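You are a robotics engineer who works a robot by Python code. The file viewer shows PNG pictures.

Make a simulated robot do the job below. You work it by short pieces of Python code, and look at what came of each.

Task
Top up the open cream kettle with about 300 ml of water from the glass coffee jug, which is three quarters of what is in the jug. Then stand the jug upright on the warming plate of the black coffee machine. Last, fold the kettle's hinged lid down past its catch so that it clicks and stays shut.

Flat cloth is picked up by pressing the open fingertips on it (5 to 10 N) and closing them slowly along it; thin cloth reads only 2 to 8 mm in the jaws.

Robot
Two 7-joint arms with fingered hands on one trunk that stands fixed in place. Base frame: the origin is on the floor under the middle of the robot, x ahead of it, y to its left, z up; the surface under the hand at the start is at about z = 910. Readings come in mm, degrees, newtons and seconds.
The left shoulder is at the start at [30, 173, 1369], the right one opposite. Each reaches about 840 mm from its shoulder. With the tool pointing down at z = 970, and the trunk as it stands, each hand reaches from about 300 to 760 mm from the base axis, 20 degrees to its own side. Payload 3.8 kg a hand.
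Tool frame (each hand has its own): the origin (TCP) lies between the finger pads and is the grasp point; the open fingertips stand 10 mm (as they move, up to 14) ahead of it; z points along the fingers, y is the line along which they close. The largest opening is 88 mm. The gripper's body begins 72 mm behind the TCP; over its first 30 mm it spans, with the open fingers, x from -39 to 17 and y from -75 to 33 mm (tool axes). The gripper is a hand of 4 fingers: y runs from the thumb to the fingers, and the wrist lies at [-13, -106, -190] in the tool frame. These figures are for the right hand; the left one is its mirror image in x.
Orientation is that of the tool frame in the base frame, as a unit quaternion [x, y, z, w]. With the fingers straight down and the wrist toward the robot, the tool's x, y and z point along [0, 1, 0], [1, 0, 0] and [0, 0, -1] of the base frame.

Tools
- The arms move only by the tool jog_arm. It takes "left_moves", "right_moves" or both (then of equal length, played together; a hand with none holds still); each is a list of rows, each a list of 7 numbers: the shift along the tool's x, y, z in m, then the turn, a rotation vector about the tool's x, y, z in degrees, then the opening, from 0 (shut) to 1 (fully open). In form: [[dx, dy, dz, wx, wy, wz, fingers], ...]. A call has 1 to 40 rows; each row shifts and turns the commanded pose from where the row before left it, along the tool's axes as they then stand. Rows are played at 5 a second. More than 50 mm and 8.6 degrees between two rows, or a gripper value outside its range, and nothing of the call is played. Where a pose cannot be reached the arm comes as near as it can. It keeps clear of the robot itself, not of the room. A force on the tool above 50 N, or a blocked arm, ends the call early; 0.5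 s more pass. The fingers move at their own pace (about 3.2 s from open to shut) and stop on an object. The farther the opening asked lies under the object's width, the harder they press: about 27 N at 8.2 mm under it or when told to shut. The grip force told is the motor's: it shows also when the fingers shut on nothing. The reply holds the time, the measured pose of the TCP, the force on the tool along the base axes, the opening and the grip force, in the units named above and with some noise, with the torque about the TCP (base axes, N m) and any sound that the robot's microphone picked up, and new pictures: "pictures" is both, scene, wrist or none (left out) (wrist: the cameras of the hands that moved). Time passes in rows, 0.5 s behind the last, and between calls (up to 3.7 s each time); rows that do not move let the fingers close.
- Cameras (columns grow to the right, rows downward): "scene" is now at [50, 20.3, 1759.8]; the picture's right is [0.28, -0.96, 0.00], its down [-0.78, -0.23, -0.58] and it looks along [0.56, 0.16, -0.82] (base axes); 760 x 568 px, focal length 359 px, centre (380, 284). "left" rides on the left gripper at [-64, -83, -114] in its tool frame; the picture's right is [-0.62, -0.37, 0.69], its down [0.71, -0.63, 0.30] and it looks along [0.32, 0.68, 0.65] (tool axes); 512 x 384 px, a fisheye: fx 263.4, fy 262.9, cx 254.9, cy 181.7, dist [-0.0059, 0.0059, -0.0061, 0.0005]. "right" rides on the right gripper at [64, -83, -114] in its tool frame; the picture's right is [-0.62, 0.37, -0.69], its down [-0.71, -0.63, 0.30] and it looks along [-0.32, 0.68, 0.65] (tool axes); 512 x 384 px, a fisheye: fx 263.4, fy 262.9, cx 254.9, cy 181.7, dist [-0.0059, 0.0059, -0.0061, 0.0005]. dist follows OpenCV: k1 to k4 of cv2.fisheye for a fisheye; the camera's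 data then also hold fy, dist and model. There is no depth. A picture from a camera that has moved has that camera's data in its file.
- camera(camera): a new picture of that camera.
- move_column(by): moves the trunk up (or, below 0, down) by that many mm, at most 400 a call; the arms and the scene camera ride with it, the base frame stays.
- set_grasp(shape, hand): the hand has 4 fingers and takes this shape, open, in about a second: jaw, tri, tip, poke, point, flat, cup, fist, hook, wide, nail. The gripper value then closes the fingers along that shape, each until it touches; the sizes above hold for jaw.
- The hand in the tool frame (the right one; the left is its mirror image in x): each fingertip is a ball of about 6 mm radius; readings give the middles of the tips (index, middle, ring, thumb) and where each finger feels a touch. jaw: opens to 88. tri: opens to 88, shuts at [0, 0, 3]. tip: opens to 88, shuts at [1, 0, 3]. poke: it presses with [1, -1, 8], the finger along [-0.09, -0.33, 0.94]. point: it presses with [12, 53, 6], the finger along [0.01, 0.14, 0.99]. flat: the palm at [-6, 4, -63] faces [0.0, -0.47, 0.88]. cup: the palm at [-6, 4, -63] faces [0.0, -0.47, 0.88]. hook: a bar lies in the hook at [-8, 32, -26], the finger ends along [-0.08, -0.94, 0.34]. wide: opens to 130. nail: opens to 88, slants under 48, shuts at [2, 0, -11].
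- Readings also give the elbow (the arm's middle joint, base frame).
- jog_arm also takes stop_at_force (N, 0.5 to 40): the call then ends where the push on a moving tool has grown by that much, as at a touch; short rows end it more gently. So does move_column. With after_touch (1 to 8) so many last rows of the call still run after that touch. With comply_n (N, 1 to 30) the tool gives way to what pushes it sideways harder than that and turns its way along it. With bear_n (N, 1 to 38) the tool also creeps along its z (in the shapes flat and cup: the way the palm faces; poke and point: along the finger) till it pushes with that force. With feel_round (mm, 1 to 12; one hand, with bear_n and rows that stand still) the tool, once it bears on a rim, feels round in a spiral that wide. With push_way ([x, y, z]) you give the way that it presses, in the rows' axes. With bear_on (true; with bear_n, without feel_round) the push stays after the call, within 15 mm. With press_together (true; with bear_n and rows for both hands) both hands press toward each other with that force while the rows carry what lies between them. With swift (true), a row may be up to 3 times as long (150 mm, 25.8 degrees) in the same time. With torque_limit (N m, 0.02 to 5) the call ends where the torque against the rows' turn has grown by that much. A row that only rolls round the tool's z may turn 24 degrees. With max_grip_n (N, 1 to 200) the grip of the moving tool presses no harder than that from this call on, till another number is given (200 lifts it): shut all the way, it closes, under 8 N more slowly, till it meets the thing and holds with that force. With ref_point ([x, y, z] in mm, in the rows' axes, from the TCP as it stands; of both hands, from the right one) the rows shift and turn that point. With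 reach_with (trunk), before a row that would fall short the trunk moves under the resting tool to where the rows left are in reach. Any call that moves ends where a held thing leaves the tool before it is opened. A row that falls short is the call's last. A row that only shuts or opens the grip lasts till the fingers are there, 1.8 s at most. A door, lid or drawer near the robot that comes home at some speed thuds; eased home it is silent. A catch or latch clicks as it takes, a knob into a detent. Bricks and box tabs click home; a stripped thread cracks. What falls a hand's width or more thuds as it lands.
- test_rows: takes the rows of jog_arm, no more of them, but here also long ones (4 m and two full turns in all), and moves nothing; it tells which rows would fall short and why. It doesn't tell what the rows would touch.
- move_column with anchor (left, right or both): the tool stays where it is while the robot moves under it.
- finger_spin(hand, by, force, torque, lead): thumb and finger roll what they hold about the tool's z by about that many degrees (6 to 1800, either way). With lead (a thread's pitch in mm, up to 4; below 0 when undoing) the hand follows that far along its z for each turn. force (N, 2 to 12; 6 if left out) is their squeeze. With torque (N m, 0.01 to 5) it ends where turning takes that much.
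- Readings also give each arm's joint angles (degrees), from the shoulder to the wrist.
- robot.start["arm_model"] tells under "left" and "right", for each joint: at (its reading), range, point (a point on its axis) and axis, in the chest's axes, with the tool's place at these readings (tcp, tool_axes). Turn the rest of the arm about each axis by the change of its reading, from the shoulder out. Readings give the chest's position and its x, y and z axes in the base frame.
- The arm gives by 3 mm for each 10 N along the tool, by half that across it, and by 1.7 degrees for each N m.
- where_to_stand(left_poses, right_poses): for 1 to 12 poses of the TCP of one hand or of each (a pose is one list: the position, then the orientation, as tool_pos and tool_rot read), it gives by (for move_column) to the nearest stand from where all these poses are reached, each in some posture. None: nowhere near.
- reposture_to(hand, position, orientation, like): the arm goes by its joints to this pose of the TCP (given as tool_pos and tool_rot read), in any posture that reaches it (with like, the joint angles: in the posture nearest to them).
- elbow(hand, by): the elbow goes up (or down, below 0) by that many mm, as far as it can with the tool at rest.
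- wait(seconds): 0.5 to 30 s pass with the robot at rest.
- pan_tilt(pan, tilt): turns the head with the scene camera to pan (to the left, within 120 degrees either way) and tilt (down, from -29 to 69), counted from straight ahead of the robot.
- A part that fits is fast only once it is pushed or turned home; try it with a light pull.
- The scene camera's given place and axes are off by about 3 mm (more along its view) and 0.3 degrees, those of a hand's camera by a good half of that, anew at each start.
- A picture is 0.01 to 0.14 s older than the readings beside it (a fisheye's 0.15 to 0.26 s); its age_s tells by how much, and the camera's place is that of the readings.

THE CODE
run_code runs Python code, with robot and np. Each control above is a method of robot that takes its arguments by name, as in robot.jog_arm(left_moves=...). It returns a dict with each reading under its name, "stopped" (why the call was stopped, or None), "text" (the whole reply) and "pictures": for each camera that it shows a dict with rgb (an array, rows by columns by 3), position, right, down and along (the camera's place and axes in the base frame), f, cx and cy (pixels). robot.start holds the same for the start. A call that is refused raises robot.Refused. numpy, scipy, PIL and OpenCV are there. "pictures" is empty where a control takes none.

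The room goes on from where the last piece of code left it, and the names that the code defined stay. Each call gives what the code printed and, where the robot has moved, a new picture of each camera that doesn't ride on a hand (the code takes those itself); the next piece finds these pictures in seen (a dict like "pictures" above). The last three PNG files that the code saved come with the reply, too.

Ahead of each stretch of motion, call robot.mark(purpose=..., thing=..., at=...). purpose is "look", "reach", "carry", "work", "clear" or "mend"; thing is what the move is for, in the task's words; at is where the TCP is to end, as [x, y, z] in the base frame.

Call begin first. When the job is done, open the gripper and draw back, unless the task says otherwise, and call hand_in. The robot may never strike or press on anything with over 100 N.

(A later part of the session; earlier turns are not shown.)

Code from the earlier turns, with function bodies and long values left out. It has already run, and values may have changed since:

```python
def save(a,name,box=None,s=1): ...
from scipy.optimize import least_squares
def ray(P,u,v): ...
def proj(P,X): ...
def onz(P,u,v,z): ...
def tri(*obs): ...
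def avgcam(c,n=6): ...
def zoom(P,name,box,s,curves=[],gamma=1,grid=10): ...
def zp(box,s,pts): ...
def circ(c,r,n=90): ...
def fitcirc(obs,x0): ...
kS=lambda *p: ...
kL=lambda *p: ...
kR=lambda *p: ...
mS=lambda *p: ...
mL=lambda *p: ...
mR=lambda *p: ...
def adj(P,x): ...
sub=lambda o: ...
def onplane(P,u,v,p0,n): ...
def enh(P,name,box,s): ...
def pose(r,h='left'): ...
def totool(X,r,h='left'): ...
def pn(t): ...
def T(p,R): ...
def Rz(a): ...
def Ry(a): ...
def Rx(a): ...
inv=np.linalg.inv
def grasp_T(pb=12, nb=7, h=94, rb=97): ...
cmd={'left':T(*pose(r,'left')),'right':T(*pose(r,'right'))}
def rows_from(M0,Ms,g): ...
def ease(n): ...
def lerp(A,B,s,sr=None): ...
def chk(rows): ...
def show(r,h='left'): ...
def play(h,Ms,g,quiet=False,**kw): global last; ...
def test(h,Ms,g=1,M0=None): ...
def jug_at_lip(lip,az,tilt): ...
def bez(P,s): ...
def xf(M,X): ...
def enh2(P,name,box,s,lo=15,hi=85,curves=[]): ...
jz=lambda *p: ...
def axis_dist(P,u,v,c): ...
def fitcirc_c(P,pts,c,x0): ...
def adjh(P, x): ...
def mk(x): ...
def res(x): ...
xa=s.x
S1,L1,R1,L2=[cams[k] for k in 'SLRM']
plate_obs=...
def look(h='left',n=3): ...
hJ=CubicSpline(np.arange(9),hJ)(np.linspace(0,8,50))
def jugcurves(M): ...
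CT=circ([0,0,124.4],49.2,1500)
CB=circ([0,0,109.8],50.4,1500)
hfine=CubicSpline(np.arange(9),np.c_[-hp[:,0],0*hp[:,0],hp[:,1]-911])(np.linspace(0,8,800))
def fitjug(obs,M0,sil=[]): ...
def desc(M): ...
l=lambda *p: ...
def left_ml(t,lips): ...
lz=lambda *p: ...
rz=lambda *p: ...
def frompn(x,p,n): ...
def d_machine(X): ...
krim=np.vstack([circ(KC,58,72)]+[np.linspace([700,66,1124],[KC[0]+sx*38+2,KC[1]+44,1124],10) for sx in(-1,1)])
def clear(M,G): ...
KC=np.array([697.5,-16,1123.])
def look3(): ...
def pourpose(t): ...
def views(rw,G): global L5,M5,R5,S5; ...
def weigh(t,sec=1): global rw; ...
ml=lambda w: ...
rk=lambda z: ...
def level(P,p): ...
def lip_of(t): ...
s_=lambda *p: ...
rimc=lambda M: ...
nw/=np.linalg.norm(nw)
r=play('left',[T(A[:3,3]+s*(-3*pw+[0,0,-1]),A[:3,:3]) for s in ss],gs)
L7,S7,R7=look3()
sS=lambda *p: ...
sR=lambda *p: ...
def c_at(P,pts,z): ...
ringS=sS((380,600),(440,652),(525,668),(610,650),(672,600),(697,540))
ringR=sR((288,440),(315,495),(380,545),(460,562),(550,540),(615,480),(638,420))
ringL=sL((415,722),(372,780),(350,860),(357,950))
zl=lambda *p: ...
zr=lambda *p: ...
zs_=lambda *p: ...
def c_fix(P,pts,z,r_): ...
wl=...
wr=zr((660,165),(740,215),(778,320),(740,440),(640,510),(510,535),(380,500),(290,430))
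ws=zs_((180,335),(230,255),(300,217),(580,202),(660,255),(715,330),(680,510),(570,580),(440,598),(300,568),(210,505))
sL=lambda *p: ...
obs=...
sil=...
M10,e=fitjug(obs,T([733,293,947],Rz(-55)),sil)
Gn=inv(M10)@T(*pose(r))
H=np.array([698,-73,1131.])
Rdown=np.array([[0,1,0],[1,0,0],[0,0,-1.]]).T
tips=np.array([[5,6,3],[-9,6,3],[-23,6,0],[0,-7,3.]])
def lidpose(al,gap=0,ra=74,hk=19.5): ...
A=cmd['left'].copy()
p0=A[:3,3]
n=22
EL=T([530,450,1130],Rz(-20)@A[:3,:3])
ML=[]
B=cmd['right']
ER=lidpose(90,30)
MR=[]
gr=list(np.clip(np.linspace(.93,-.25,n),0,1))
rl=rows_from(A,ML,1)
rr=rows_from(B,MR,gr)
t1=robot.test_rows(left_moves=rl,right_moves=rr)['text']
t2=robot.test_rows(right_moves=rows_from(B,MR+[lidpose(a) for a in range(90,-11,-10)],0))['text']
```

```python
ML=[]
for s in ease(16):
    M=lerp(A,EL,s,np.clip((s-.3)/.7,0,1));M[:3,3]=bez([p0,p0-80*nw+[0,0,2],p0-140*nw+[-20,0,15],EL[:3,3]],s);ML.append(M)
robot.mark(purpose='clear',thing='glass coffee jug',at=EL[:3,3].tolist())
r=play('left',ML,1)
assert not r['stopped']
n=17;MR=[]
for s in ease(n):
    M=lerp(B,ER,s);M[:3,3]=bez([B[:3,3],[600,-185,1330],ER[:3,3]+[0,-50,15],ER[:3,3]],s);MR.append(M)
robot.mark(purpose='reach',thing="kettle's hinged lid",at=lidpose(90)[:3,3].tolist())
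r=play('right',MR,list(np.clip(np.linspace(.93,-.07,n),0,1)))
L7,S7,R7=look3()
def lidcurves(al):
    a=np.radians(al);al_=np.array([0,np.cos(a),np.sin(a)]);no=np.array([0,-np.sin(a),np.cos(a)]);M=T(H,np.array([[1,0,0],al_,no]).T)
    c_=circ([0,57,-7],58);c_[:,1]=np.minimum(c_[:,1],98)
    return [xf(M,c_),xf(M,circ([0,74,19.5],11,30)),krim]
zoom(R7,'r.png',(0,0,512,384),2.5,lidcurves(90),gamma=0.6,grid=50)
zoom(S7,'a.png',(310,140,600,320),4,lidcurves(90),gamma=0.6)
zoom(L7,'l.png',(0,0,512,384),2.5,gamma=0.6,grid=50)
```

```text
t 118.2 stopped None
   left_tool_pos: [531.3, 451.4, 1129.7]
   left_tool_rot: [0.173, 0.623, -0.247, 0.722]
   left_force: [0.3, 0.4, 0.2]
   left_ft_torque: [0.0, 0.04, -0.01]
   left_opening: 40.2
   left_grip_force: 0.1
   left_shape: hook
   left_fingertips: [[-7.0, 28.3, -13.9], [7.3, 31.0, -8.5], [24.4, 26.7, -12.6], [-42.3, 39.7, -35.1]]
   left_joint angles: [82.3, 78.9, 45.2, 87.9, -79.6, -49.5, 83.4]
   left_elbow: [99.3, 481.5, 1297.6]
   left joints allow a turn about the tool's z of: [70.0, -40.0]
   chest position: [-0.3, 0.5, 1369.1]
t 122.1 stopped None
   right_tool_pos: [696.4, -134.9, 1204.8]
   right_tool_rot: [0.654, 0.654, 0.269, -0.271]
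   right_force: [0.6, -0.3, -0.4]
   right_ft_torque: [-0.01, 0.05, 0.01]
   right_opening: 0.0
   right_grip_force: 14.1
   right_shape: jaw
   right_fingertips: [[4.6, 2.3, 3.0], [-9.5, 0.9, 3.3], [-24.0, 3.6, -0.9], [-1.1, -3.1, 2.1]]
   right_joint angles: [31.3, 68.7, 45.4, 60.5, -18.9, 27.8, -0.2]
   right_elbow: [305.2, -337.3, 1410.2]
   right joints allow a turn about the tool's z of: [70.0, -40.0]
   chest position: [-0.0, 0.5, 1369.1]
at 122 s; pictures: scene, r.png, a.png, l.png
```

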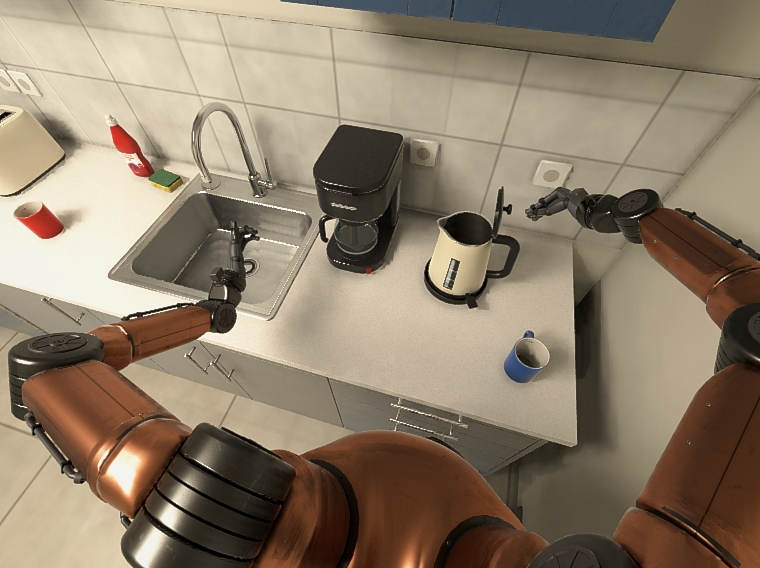

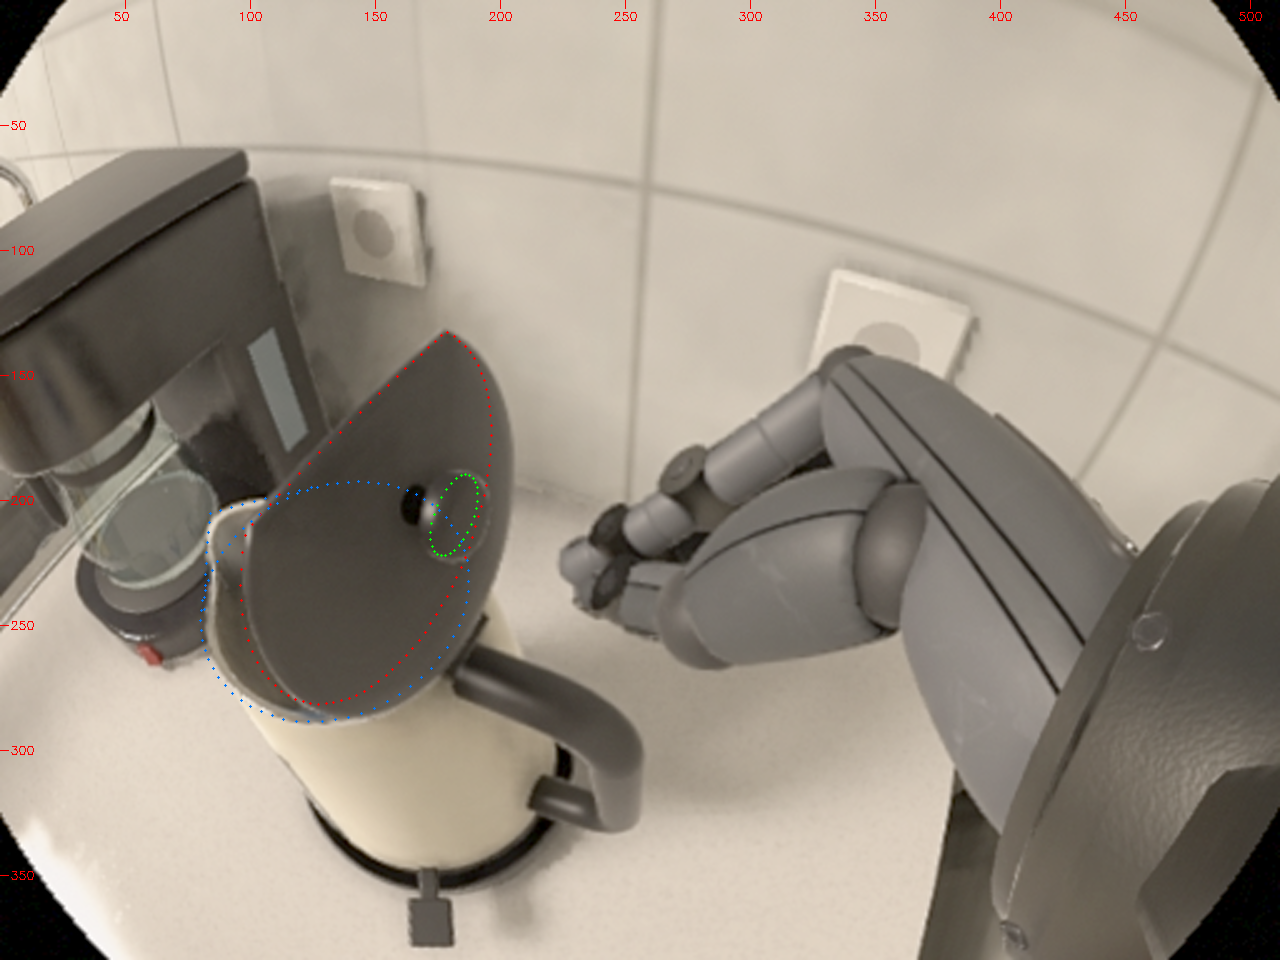

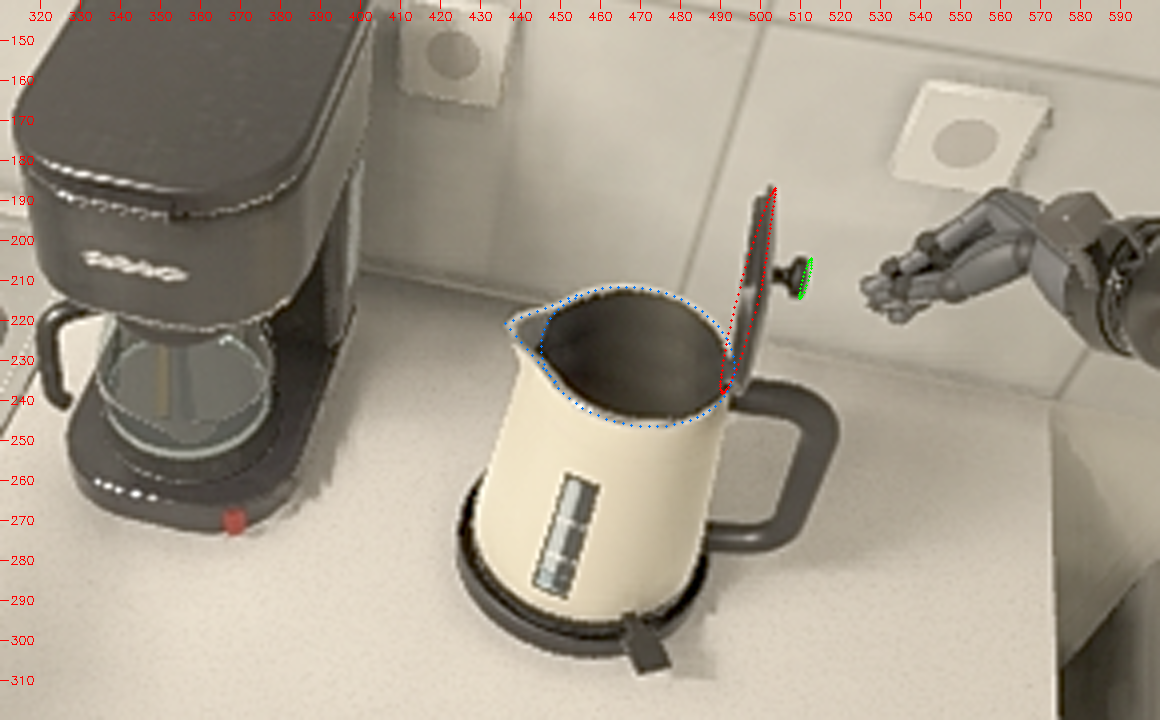

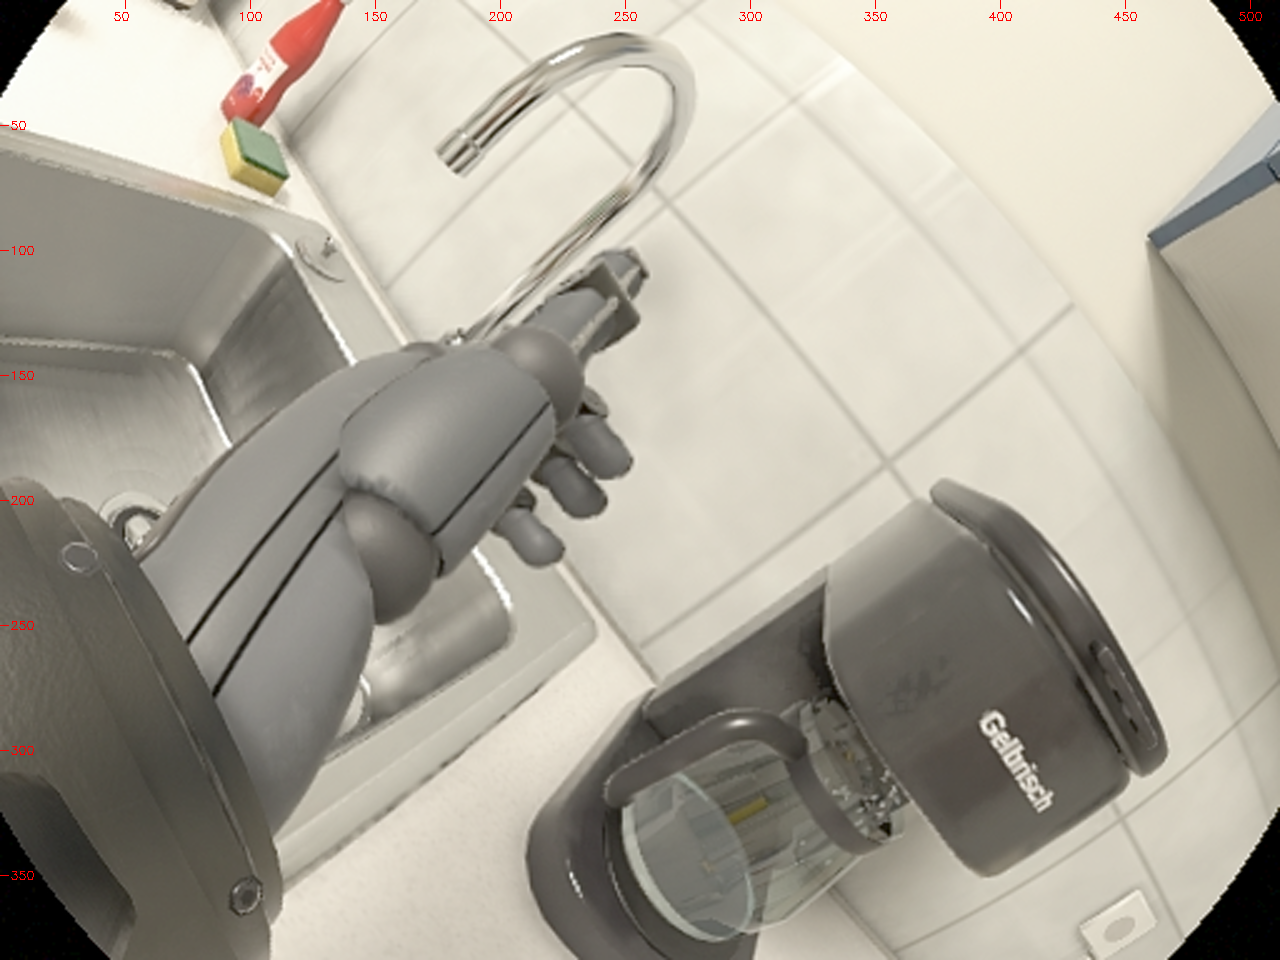

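```python
print('hinge',onplane(R7,470/2.5,640/2.5,np.array([698,0,0]),np.array([1,0,0])),'knob',tri((R7,460/2.5,517/2.5),(S1,*kS((677,240))[0])))
H=np.array([698,-74,1126.]);tips=np.array(r['right_fingertips'])
def lidpose(al,gap=0,ra=77.5,hk=24):
    a=np.radians(al);al_=np.array([0,np.cos(a),np.sin(a)]);no=np.array([0,-np.sin(a),np.cos(a)])
    R=Rx(np.interp(al,[6,86],[0,45]))@Rdown;tw=tips@R.T
    ref=R@np.array([np.interp(al,[6,40],[-2,2.5]),.5,3.])
    p=H+al_*(ra-ref@al_)+no*(hk+6+gap-(tw@no).min())-np.array([ref[0],0,0])
    return T(p,R)
A=cmd['right'];Ms=[lerp(A,lidpose(86),s) for s in np.linspace(0,1,7)[1:]]+[lidpose(a) for a in np.linspace(86,22,20)[1:]]
robot.mark(purpose='work',thing="kettle's hinged lid",at=lidpose(0)[:3,3].tolist())
r=play('right',Ms,0,stop_at_force=7,pictures='wrist')
P=adjh(r['pictures']['right'],xa[12:18]);zoom(P,'r.png',(0,0,512,384),2.5,[krim],gamma=0.6,grid=50)
S7=adj(avgcam('scene',2),xa[:6]);zoom(S7,'a.png',(410,150,550,320),6,gamma=0.6)
```

```text
hinge [ 698.     -85.114 1135.834] knob (array([ 698.883,  -93.476, 1204.639]), [[-0.0, -0.8], [-0.0, 0.2]])
t 128.0 stopped None
   right_tool_pos: [696.5, -13.5, 1188.0]
   right_tool_rot: [0.704, 0.706, 0.056, -0.056]
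   right_force: [0.7, -0.2, 0.5]
   right_ft_torque: [-0.01, -0.01, -0.02]
   right_opening: 0.0
   right_grip_force: 2.9
   right_shape: jaw
   right_fingertips: [[6.0, 2.2, 2.7], [-9.7, 2.0, 3.0], [-24.0, 3.6, -0.9], [-1.1, -3.1, 2.1]]
   right_joint angles: [-11.8, 65.0, -1.3, 59.6, -36.5, 24.6, 37.2]
   right_elbow: [332.7, -150.3, 1489.4]
   right joints allow a turn about the tool's z of: [50.0, -60.0]
   chest position: [-0.0, 0.6, 1368.7]
   heard: click
at 128 s; pictures: scene, r.png, a.png
```

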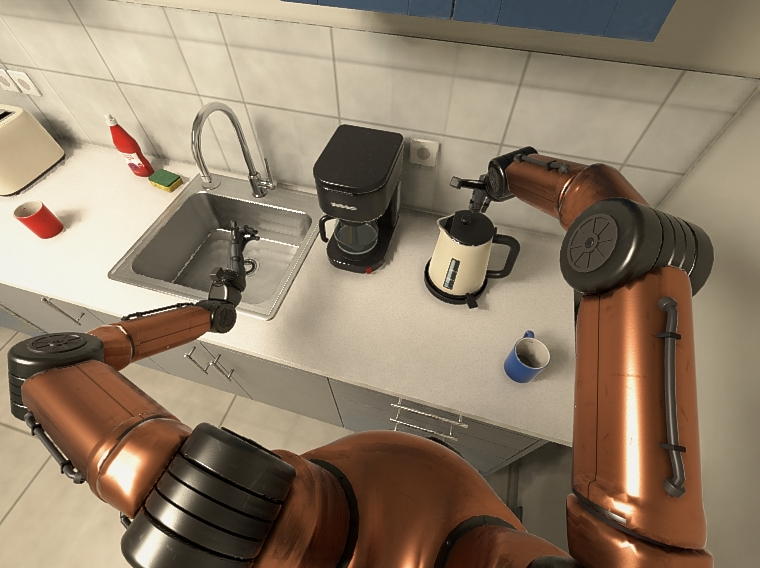

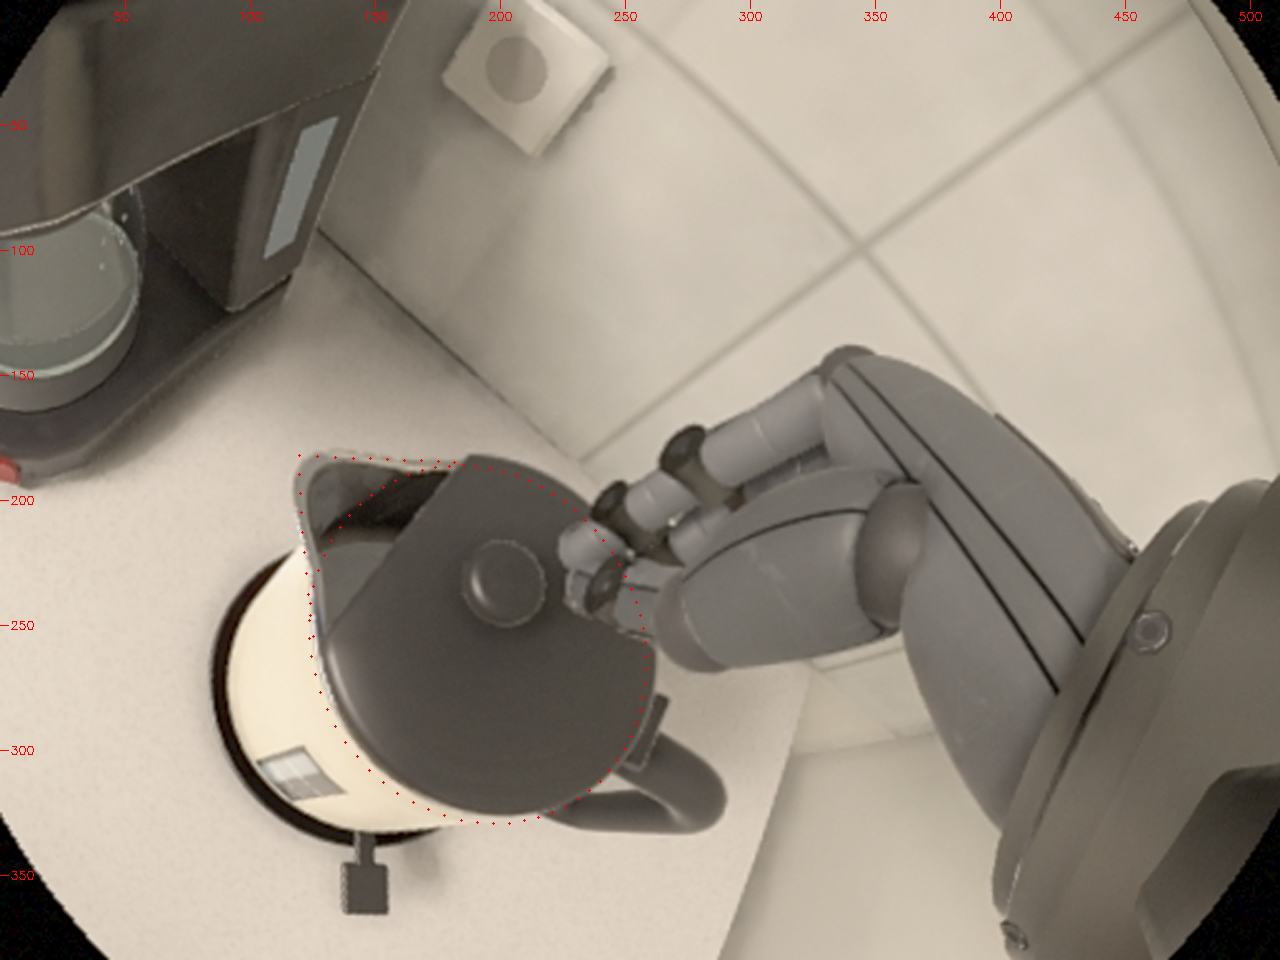

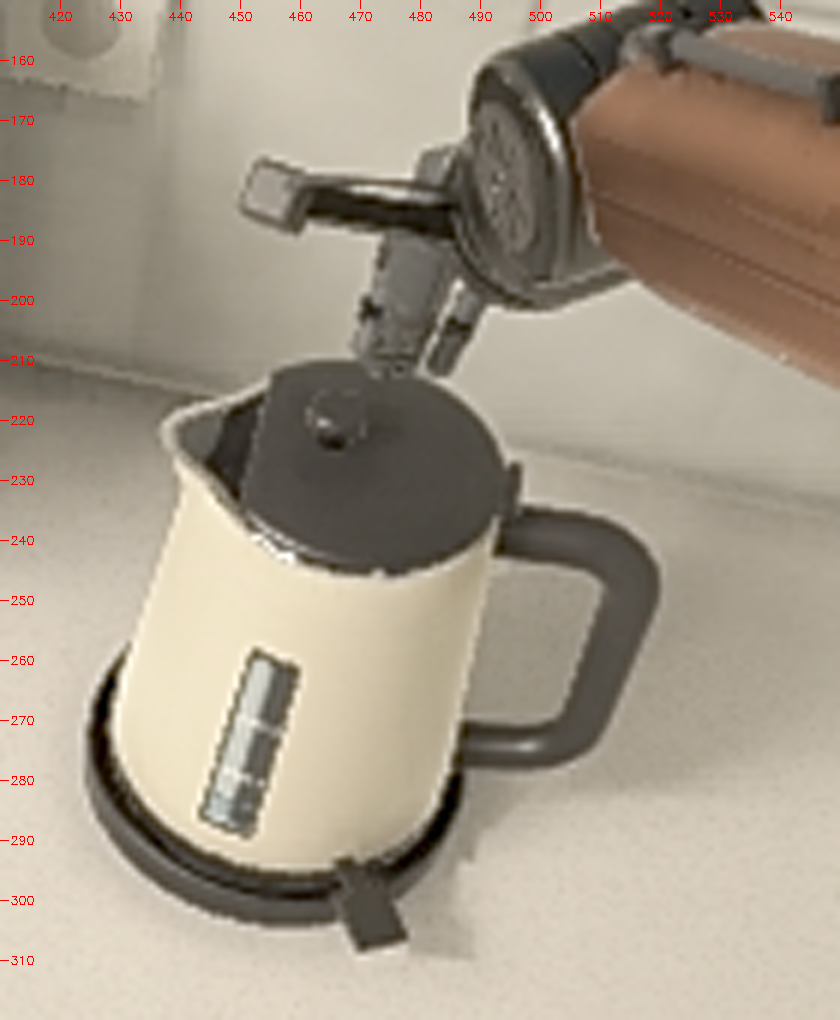

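```python
L7,S7,R7=look3()
q=lambda *p:zp((410,150),6,p)
print('knob',tri((R7,504/2.5,583/2.5),(S7,*q((337,415))[0])))
print('far corner',tri((R7,468/2.5,456/2.5),(S7,*q((272,372))[0])),'near corner',tri((R7,326/2.5,645/2.5),(S7,*q((243,497))[0])))
print('spout',tri((R7,308/2.5,462/2.5),(S7,*q((167,425))[0])),'hinge',tri((R7,650/2.5,733/2.5),(S7,*q((512,488))[0])))
zoom(R7,'r.png',(105,165,300,345),6,gamma=0.6)
zoom(L7,'l.png',(300,250,512,384),5,gamma=0.6)
print(proj(L7,KC))
```

```text
knob (array([ 700.556,   -3.551, 1148.344]), [[-0.6, -0.2], [0.2, -0.1]])
far corner (array([ 739.432,   25.785, 1127.887]), [[-0.1, -0.1], [0.0, -0.0]]) near corner (array([ 658.01 ,   24.553, 1135.991]), [[-0.7, -0.5], [0.2, 0.0]])
spout (array([ 700.426,   62.283, 1124.281]), [[0.1, 0.1], [-0.1, -0.0]]) hinge (array([ 698.706,  -76.857, 1130.289]), [[-0.2, 0.0], [0.0, -0.0]])
[[445.598 405.354]]
at 128 s; pictures: r.png, l.png
```

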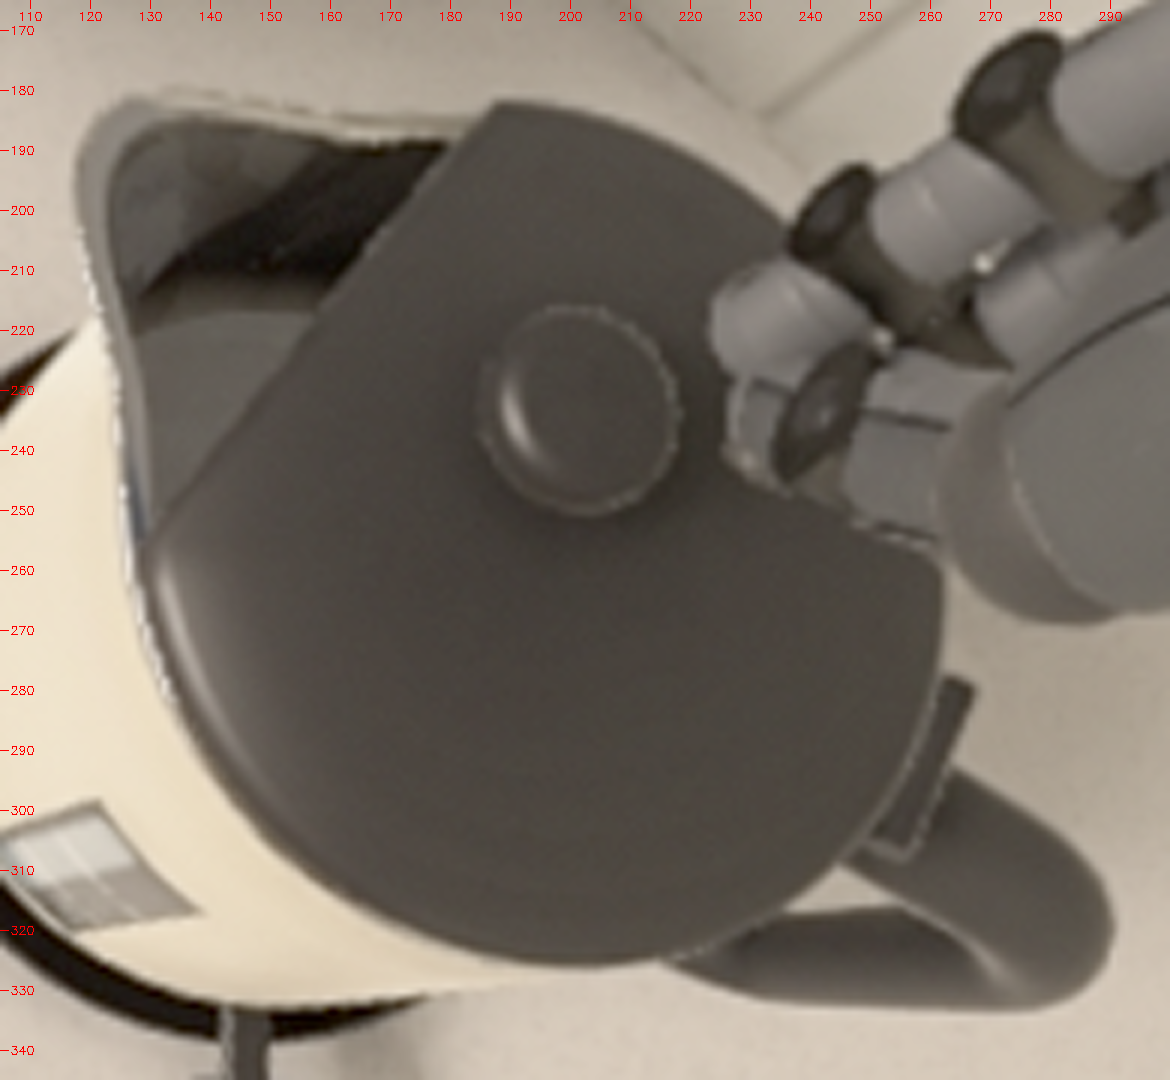

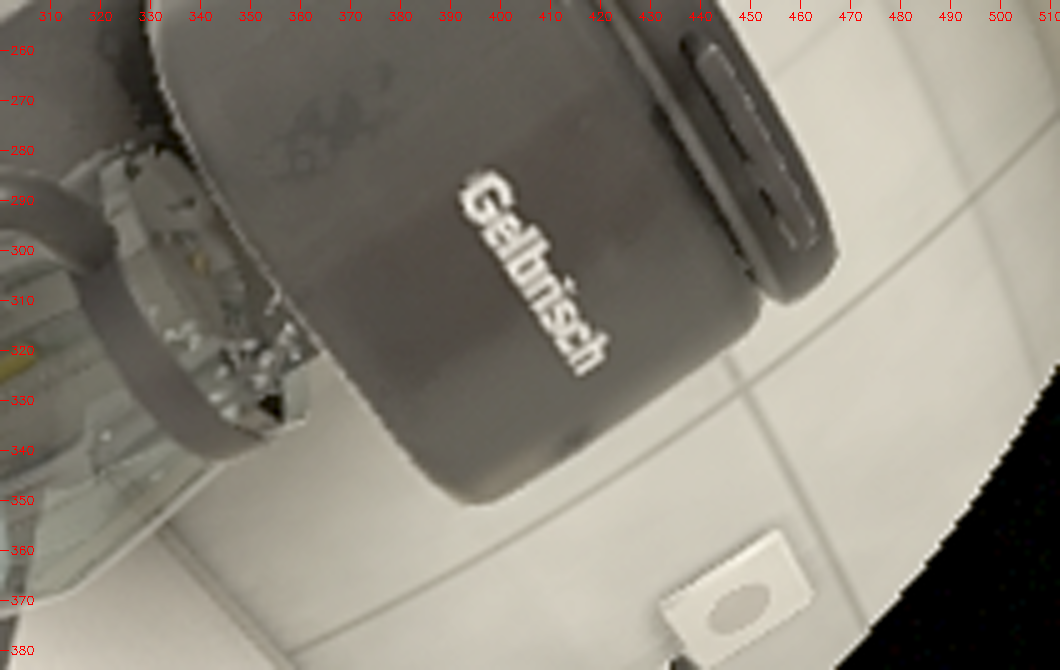

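```python
Sb=S7
A=cmd['right'];P1=T([700,-1,1163],Rdown);P2=T([700,-1,1146],Rdown)
Ms=[lerp(A,P1,s) for s in np.linspace(0,1,7)[1:]]+[lerp(P1,P2,s) for s in np.linspace(0,1,11)[1:]]
robot.mark(purpose='work',thing="kettle's hinged lid",at=[700,-1,1155])
r=play('right',Ms,0,stop_at_force=9)
L7,S7,R7=look3()
zoom(R7,'r.png',(80,130,330,384),4,gamma=0.6)
zoom(S7,'a.png',(425,195,525,260),10,gamma=0.6);zoom(Sb,'b.png',(425,195,525,260),10,gamma=0.6)
```

```text
t 131.0 stopped stopped in row 13 (right hand): the force on the tool changed by as much as was asked; the commanded pose now lies on the row's line, as far along as the tool got
   right_tool_pos: [700.9, -0.5, 1160.2]
   right_tool_rot: [0.706, 0.709, 0.005, 0.0]
   right_force: [-0.2, -0.5, 1.2]
   right_ft_torque: [-0.01, 0.01, -0.01]
   right_opening: 0.0
   right_grip_force: 27.4
   right_shape: jaw
   right_fingertips: [[4.9, -0.6, 3.5], [-9.6, -1.1, 2.6], [-23.2, 1.1, 0.5], [-2.4, 7.6, -1.7]]
   right_joint angles: [-18.1, 71.5, -9.0, 53.8, -39.8, 27.9, 42.0]
   right_elbow: [334.8, -109.8, 1465.1]
   right joints allow a turn about the tool's z of: [30.0, -50.0]
   chest position: [-0.3, 0.5, 1368.7]
   stopped in row 13 (right hand): the force on the tool changed by as much as was asked; the commanded pose now lies on the row's line, as far along as the tool got
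at 131 s; pictures: scene, r.png, a.png, b.png
```

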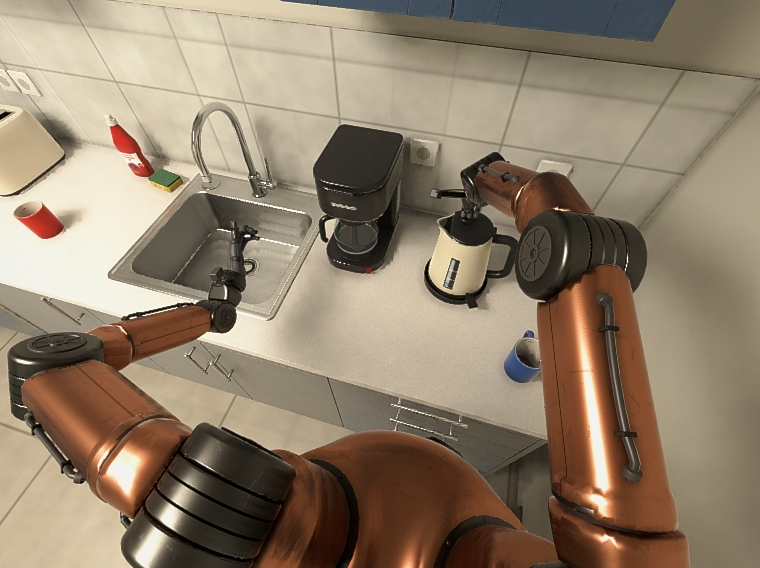

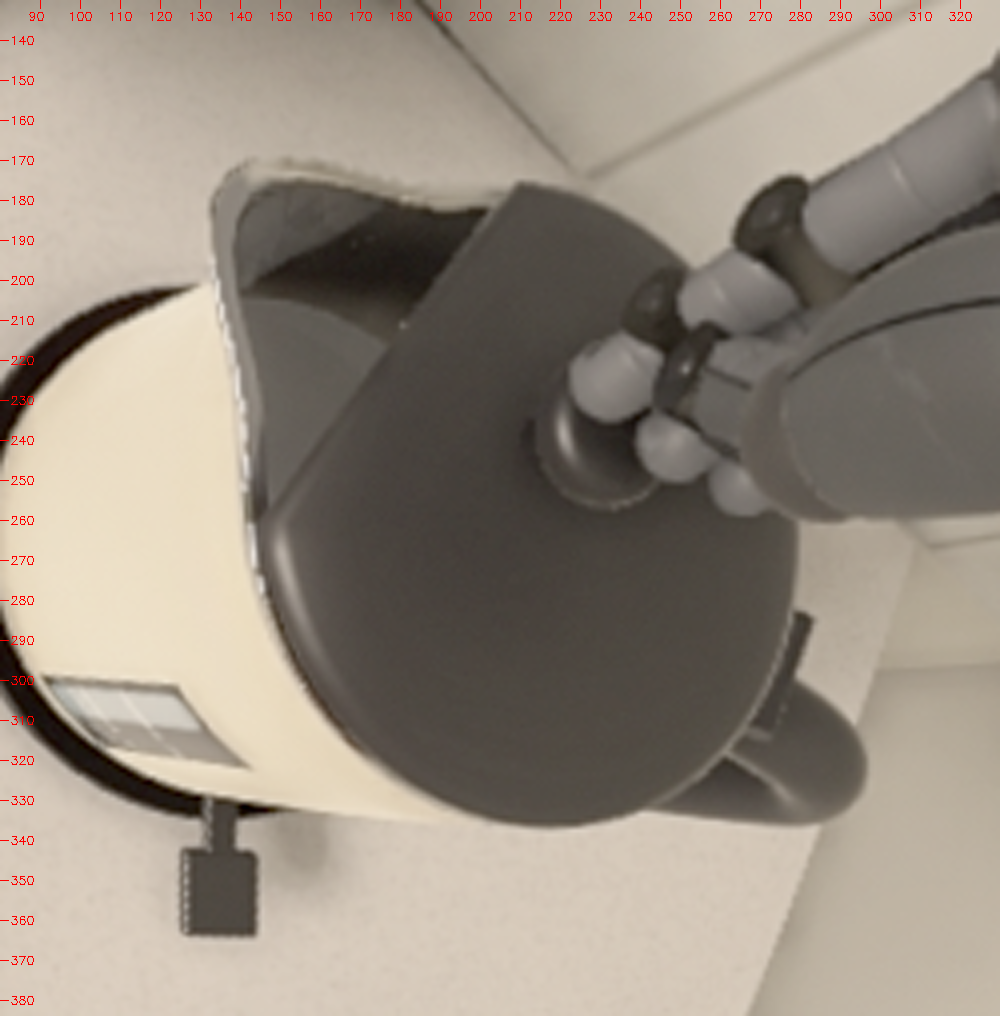

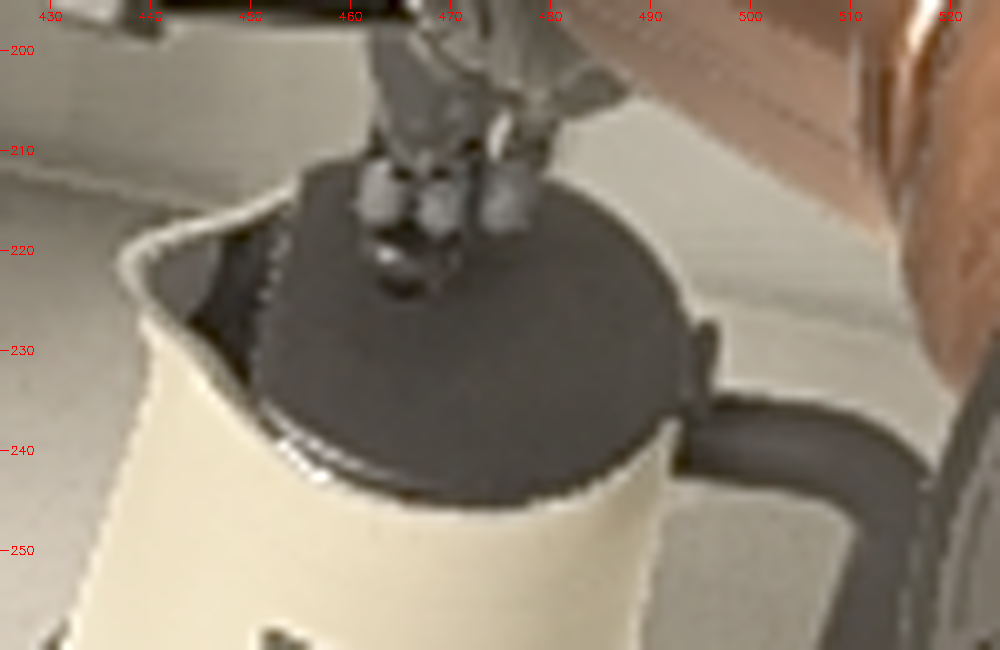

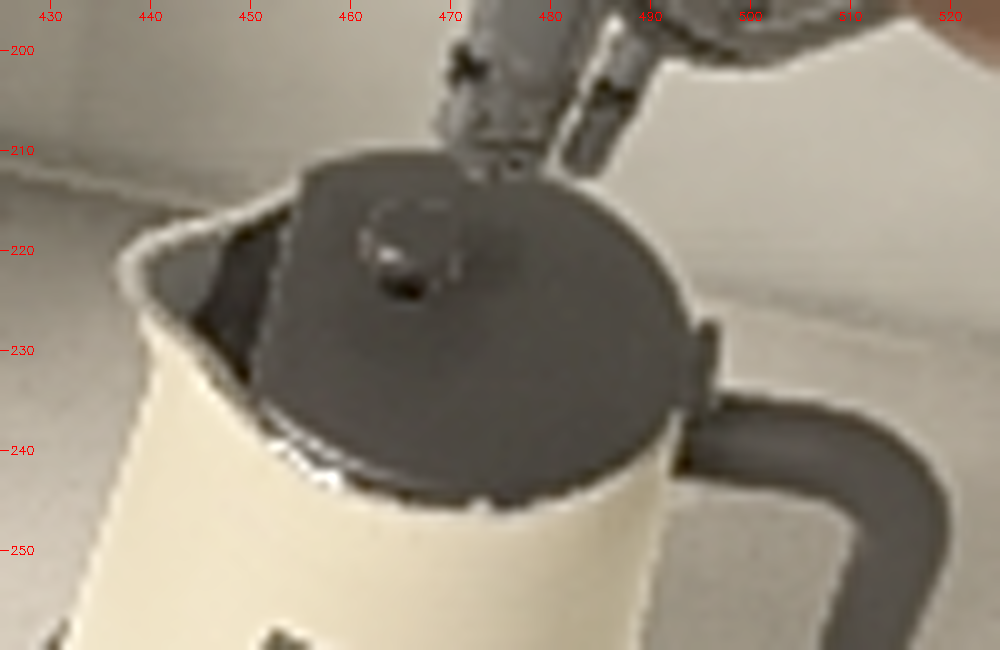

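```python
A=cmd['right'];p0=A[:3,3];E=T([490,-140,1215],Rz(15)@Rdown);n=16;Ms=[]
for s in ease(n):
    M=lerp(A,E,s);M[:3,3]=bez([p0,p0+[-5,-3,75],[600,-90,1235],E[:3,3]],s);Ms.append(M)
robot.mark(purpose='clear',thing="kettle's hinged lid",at=E[:3,3].tolist())
r=play('right',Ms,list(np.clip(np.linspace(-.1,1.05,n),0,1)))
rw=robot.wait(seconds=1);show(rw,'right')
L7,S7,R7=look3()
zoom(R7,'r.png',(0,0,300,240),4,gamma=0.6,grid=50)
zoom(S7,'a.png',(300,115,560,350),4,gamma=0.8,grid=50)
```

```text
t 134.9 stopped None
   right_tool_pos: [489.2, -139.2, 1217.4]
   right_tool_rot: [0.611, 0.791, -0.003, -0.002]
   right_force: [1.2, -1.3, -0.2]
   right_ft_torque: [0.04, 0.0, 0.02]
   right_opening: 87.6
   right_grip_force: 0.1
   right_shape: jaw
   right_fingertips: [[4.1, 48.3, 2.4], [-9.7, 49.9, 3.6], [-23.4, 50.0, 0.3], [0.7, -49.1, 0.8]]
   right_joint angles: [-27.5, 29.8, -31.0, 122.2, -48.7, -5.9, 33.7]
   right_elbow: [202.8, -197.6, 1641.1]
   right joints allow a turn about the tool's z of: [210.0, 0.0]
   chest position: [-0.2, 0.5, 1368.7]
t 135.9 stopped None
   right_tool_pos: [489.1, -139.3, 1217.3]
   right_tool_rot: [0.612, 0.791, -0.003, -0.002]
   right_force: [-0.4, 0.3, 0.4]
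   right_mean force: [0.13, -0.31, 0.12]
   right_ft_torque: [-0.02, -0.01, 0.0]
   right_opening: 87.6
   right_grip_force: 0.0
   right_shape: jaw
   right_fingertips: [[4.1, 48.3, 2.4], [-9.7, 49.9, 3.6], [-23.4, 50.0, 0.3], [0.7, -49.1, 0.8]]
   right_joint angles: [-27.5, 29.8, -31.0, 122.2, -48.7, -5.8, 33.7]
   right_elbow: [205.2, -198.2, 1642.0]
   chest position: [-0.2, 0.6, 1368.7]
at 136 s; pictures: scene, r.png, a.png
```

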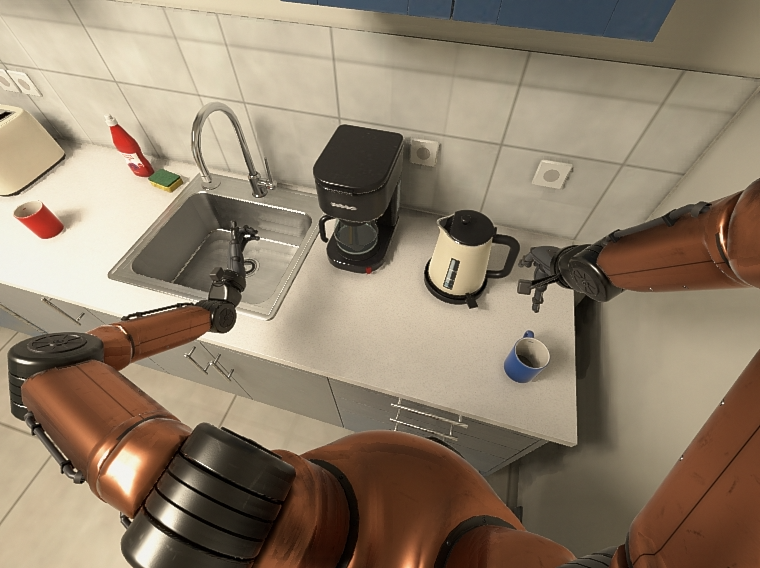

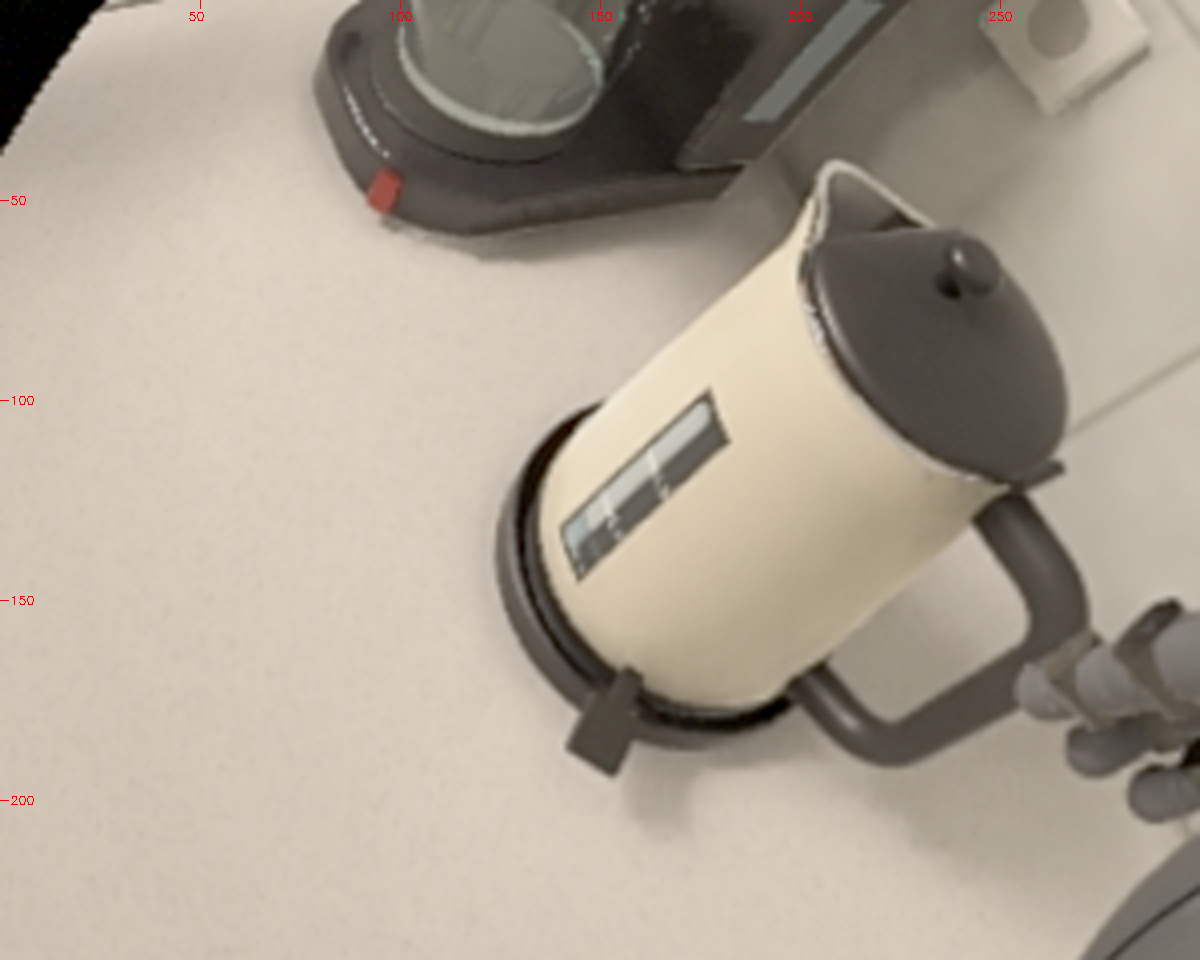

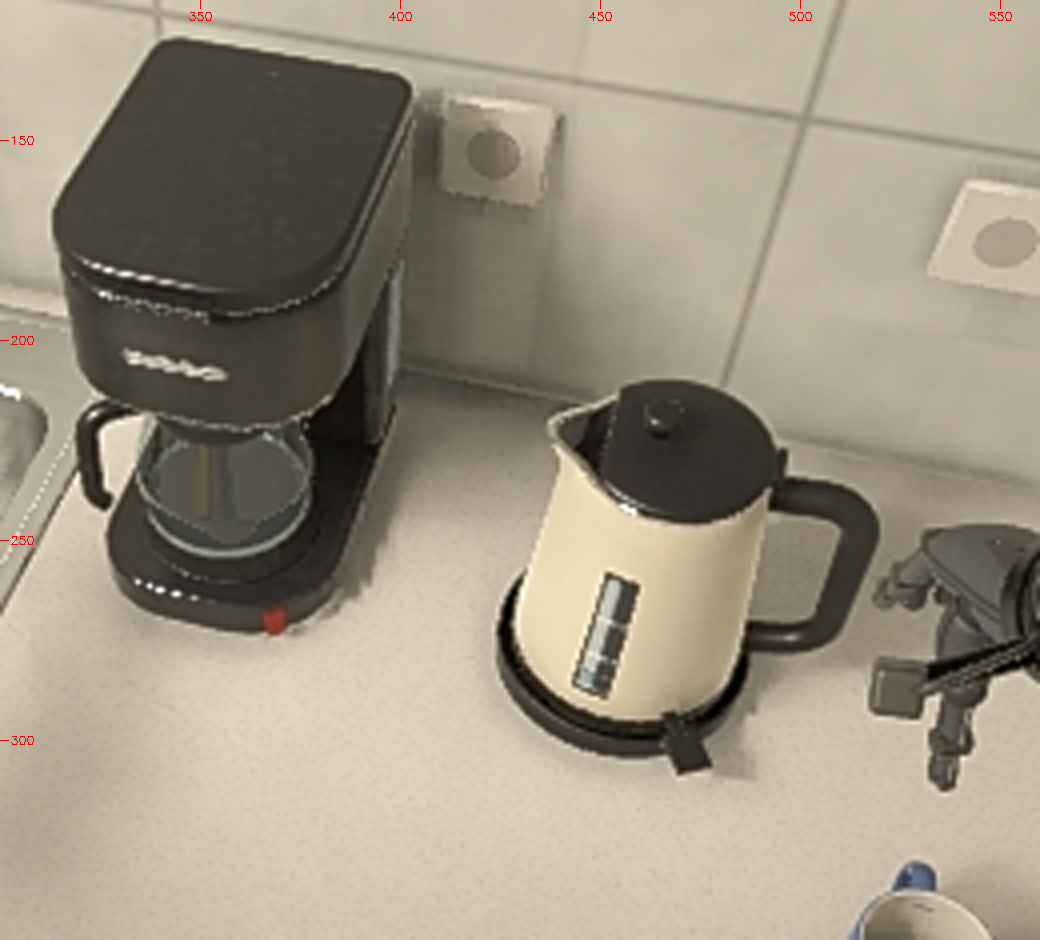

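Request:
hand_in()

```text
Handed in.
```

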